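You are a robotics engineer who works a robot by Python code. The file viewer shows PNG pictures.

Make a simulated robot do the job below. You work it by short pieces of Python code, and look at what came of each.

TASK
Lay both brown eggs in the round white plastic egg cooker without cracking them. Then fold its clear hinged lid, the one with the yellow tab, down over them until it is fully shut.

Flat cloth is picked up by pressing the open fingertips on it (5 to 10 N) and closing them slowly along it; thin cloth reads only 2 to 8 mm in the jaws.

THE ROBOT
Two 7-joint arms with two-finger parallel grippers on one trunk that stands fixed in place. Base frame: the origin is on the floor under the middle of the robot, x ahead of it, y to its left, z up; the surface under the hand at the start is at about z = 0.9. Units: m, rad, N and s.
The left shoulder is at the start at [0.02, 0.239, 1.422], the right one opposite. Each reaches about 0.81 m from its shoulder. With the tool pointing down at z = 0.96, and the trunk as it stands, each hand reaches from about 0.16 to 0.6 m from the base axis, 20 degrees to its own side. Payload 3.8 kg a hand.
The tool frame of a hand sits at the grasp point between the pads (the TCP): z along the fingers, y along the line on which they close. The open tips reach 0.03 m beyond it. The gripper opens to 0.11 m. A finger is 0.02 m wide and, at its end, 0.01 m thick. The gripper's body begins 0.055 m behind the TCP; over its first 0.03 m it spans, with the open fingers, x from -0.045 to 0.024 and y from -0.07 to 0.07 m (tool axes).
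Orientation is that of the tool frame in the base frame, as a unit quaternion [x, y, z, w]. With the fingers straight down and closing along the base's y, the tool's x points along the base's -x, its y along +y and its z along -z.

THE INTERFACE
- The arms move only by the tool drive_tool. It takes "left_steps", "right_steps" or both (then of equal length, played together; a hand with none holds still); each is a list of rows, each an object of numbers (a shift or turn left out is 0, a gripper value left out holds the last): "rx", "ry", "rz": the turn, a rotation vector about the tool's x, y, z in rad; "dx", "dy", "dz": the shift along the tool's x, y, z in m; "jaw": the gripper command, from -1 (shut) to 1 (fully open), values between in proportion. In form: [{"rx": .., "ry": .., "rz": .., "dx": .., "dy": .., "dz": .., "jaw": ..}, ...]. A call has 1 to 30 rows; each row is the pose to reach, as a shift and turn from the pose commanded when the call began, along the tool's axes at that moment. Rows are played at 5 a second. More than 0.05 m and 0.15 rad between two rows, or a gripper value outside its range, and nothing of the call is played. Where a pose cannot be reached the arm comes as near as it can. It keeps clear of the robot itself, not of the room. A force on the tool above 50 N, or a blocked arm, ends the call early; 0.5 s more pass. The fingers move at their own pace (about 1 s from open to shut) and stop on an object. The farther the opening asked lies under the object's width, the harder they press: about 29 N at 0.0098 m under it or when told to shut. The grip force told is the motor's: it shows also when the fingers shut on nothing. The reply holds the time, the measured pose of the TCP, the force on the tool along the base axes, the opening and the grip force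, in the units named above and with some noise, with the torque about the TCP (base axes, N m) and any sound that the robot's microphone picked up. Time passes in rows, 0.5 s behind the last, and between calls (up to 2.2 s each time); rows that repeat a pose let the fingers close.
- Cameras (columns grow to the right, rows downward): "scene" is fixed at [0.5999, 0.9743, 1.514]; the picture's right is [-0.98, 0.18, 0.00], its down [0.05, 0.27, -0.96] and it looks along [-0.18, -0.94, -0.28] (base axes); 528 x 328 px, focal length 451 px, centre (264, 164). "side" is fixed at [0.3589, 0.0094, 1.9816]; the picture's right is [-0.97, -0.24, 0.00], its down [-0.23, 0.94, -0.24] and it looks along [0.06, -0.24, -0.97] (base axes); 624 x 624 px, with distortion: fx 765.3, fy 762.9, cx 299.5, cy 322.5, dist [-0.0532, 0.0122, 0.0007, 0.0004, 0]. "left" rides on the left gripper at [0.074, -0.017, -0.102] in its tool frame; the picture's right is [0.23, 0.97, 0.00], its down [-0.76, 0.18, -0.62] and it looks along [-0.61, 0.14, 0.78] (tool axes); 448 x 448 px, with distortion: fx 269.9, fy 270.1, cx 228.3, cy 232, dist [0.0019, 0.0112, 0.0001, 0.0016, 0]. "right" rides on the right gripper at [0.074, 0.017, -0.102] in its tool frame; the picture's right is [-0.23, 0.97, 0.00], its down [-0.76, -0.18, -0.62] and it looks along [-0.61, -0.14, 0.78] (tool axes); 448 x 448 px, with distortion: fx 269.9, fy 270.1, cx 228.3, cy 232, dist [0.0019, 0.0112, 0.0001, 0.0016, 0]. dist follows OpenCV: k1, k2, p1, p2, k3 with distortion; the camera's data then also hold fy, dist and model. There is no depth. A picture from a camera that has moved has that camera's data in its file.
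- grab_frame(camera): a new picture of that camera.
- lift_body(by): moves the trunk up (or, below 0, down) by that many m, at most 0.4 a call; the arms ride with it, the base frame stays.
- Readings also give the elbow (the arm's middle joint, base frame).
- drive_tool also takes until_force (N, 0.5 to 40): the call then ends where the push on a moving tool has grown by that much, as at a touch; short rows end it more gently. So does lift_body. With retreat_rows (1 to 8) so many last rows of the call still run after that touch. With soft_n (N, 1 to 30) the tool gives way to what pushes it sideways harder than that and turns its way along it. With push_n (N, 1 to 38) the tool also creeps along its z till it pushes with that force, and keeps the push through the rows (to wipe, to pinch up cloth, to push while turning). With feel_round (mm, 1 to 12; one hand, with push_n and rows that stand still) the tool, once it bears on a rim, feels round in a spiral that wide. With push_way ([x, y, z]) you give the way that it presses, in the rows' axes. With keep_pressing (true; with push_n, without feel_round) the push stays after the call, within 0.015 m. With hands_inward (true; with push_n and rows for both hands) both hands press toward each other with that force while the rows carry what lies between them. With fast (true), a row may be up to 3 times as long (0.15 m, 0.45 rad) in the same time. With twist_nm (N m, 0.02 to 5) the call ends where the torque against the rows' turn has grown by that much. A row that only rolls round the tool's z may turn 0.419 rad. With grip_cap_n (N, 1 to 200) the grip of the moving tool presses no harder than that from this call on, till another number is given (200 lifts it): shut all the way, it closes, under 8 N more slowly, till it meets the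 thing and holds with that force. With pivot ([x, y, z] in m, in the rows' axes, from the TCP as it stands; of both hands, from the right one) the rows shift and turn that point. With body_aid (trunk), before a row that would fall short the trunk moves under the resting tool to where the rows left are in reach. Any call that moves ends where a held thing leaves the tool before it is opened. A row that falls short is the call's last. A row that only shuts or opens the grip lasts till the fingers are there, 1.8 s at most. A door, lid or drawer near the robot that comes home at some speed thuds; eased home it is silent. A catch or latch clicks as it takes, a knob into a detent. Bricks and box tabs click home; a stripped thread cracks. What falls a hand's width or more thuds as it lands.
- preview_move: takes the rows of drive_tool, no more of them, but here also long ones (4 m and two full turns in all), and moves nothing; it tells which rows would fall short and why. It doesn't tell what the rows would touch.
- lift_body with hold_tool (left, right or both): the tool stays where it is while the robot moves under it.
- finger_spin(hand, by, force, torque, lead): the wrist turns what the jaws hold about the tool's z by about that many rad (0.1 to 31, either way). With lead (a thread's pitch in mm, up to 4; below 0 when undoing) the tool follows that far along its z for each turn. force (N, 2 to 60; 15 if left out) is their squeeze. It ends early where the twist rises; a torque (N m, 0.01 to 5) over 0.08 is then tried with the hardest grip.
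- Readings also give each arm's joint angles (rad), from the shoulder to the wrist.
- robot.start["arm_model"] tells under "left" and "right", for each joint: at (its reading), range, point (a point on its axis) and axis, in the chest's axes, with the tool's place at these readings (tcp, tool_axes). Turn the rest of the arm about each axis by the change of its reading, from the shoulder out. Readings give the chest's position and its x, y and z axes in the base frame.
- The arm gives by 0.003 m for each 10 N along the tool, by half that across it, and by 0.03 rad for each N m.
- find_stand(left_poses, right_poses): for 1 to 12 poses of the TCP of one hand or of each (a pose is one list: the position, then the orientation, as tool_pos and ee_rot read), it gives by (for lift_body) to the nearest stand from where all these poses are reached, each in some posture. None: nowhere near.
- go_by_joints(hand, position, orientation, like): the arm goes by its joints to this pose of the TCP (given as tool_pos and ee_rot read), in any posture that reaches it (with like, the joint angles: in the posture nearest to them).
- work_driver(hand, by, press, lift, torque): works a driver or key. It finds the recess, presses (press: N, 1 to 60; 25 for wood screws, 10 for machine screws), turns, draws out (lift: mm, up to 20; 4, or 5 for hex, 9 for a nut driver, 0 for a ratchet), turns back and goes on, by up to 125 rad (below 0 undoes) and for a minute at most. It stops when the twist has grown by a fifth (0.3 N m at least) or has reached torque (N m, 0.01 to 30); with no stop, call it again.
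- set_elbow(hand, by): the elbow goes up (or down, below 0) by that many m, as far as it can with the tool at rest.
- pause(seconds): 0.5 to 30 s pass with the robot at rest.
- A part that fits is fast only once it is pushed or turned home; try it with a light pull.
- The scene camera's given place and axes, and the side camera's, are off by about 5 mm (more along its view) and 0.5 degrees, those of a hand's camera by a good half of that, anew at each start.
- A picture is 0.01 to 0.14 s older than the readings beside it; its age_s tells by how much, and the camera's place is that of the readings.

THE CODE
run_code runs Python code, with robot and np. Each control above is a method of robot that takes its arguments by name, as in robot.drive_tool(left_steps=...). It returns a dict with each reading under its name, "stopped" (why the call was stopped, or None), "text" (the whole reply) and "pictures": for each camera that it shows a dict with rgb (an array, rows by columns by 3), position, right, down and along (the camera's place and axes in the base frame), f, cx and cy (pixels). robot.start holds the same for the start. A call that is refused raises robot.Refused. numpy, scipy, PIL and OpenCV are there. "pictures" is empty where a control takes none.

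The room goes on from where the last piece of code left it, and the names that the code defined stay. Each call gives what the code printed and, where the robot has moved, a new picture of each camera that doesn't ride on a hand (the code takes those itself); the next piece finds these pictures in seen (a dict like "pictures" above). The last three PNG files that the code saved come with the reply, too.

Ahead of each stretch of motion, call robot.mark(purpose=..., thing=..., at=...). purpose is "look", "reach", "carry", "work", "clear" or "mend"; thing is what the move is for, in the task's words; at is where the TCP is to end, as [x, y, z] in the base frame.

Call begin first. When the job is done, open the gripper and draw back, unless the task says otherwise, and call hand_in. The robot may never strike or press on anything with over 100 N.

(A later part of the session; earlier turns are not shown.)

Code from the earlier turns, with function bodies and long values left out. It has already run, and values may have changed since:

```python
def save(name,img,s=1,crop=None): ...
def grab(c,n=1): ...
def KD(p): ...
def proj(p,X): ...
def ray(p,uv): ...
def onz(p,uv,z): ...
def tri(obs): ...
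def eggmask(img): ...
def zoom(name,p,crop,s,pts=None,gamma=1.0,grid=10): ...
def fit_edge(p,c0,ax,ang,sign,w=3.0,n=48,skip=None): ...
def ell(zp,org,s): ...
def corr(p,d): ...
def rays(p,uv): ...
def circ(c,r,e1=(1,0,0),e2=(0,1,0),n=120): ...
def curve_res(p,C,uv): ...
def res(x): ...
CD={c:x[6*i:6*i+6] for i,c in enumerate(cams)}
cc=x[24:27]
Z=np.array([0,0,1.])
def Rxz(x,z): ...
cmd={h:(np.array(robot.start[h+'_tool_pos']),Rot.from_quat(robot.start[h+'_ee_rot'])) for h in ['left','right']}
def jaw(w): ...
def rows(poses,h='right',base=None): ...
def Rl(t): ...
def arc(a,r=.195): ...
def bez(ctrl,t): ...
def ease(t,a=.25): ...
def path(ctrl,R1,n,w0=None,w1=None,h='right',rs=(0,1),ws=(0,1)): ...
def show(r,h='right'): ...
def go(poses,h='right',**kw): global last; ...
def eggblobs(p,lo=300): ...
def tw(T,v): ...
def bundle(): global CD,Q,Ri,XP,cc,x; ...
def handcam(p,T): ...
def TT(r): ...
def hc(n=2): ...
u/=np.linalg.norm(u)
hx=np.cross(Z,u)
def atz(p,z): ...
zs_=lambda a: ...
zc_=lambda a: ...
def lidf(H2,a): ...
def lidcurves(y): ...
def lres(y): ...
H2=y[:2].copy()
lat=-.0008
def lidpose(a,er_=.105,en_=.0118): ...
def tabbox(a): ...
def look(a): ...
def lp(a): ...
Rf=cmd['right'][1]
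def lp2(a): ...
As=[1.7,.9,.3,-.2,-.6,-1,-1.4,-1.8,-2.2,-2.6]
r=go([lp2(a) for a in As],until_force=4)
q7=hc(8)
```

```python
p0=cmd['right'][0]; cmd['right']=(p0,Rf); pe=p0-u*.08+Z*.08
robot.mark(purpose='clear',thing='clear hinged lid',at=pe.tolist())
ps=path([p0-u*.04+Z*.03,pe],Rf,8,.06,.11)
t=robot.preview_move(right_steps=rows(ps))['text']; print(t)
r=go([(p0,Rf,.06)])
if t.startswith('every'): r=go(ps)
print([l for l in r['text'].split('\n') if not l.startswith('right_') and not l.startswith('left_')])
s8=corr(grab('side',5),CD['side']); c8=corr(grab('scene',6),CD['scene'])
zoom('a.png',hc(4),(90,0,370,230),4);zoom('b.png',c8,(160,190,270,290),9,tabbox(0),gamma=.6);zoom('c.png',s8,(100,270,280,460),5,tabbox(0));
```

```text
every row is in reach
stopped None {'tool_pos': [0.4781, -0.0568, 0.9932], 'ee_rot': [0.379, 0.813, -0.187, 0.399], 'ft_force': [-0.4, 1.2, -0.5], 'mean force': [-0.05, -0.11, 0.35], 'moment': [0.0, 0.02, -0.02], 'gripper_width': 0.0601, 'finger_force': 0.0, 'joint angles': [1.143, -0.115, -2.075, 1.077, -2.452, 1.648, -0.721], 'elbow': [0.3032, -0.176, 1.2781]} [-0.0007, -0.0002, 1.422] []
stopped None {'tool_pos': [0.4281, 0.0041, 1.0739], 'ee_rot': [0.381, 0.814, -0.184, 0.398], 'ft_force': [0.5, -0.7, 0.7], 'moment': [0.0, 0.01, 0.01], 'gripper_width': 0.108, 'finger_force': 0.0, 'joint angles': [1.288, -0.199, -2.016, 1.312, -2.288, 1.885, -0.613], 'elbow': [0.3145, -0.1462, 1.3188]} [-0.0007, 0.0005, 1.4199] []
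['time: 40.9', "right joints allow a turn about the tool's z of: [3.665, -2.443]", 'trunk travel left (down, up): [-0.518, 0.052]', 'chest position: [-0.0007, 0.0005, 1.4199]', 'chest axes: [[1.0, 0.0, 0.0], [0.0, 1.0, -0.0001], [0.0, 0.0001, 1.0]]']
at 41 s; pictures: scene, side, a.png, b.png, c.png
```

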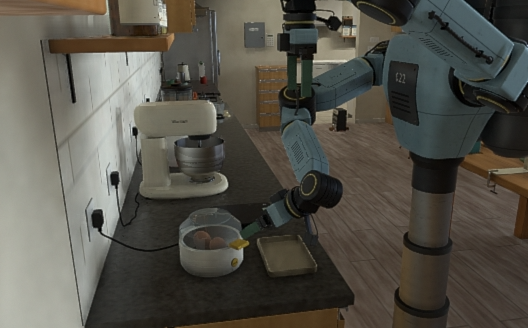

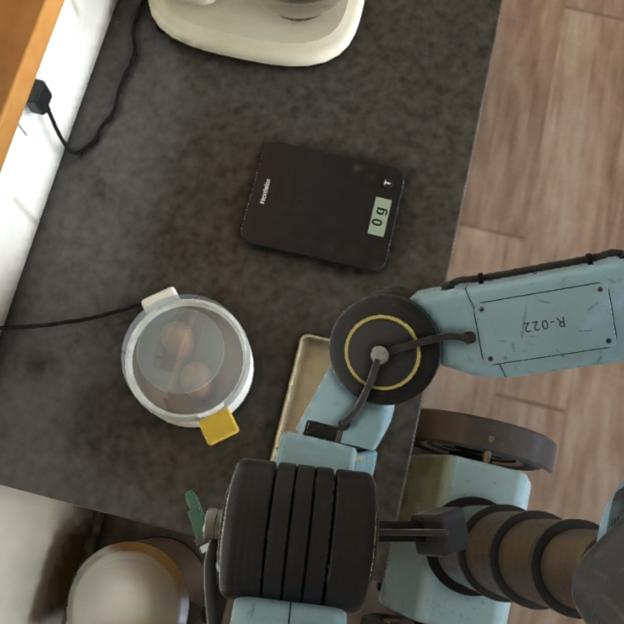

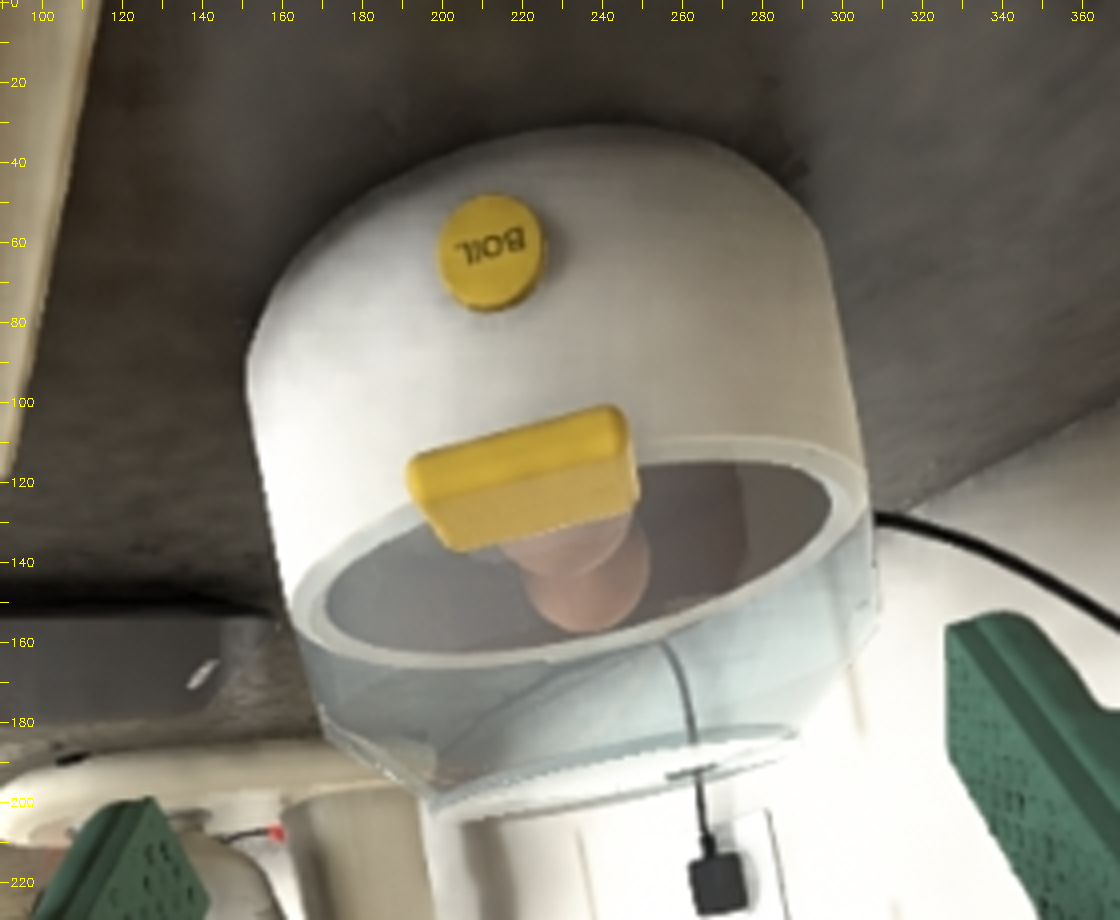

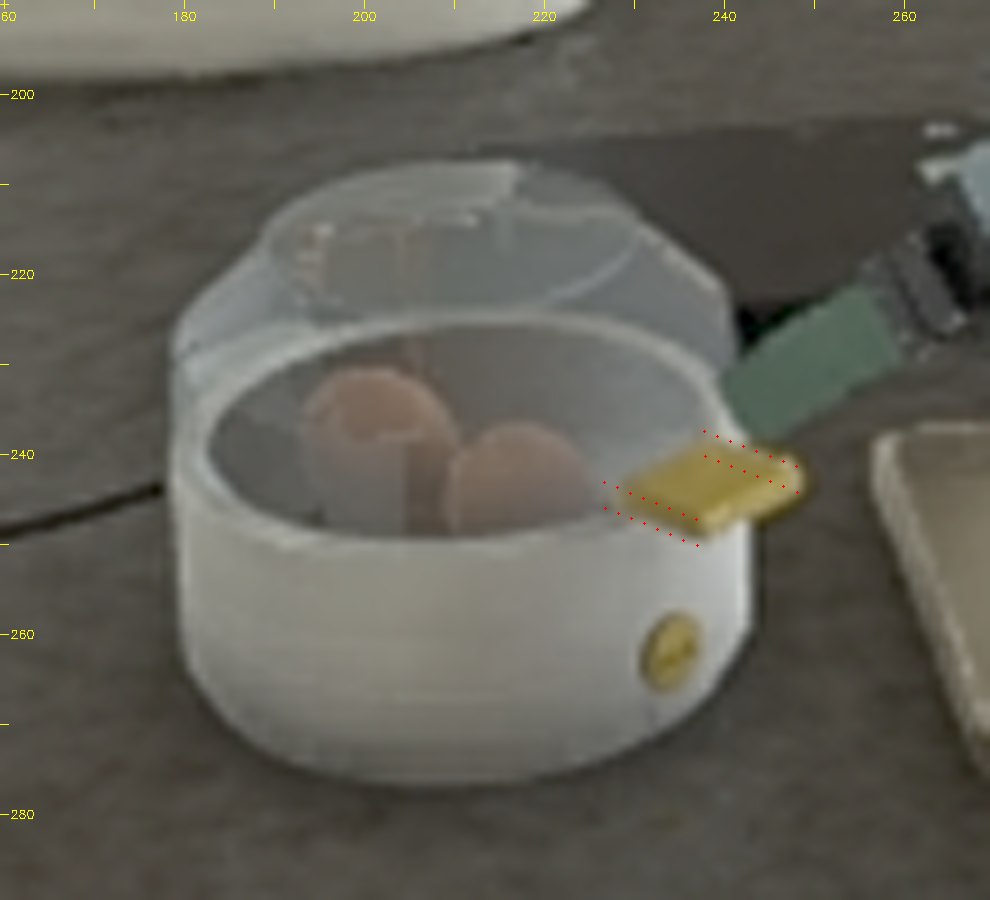

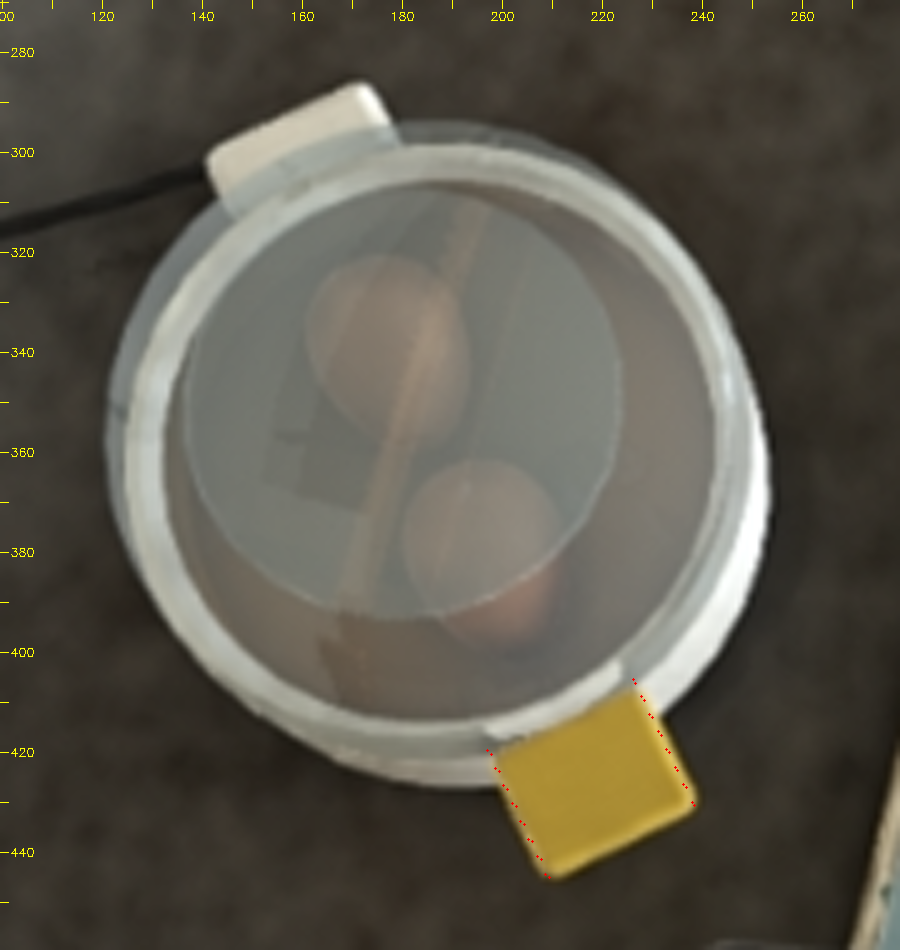

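Request:
hand_in()

```text
Handed in.
```

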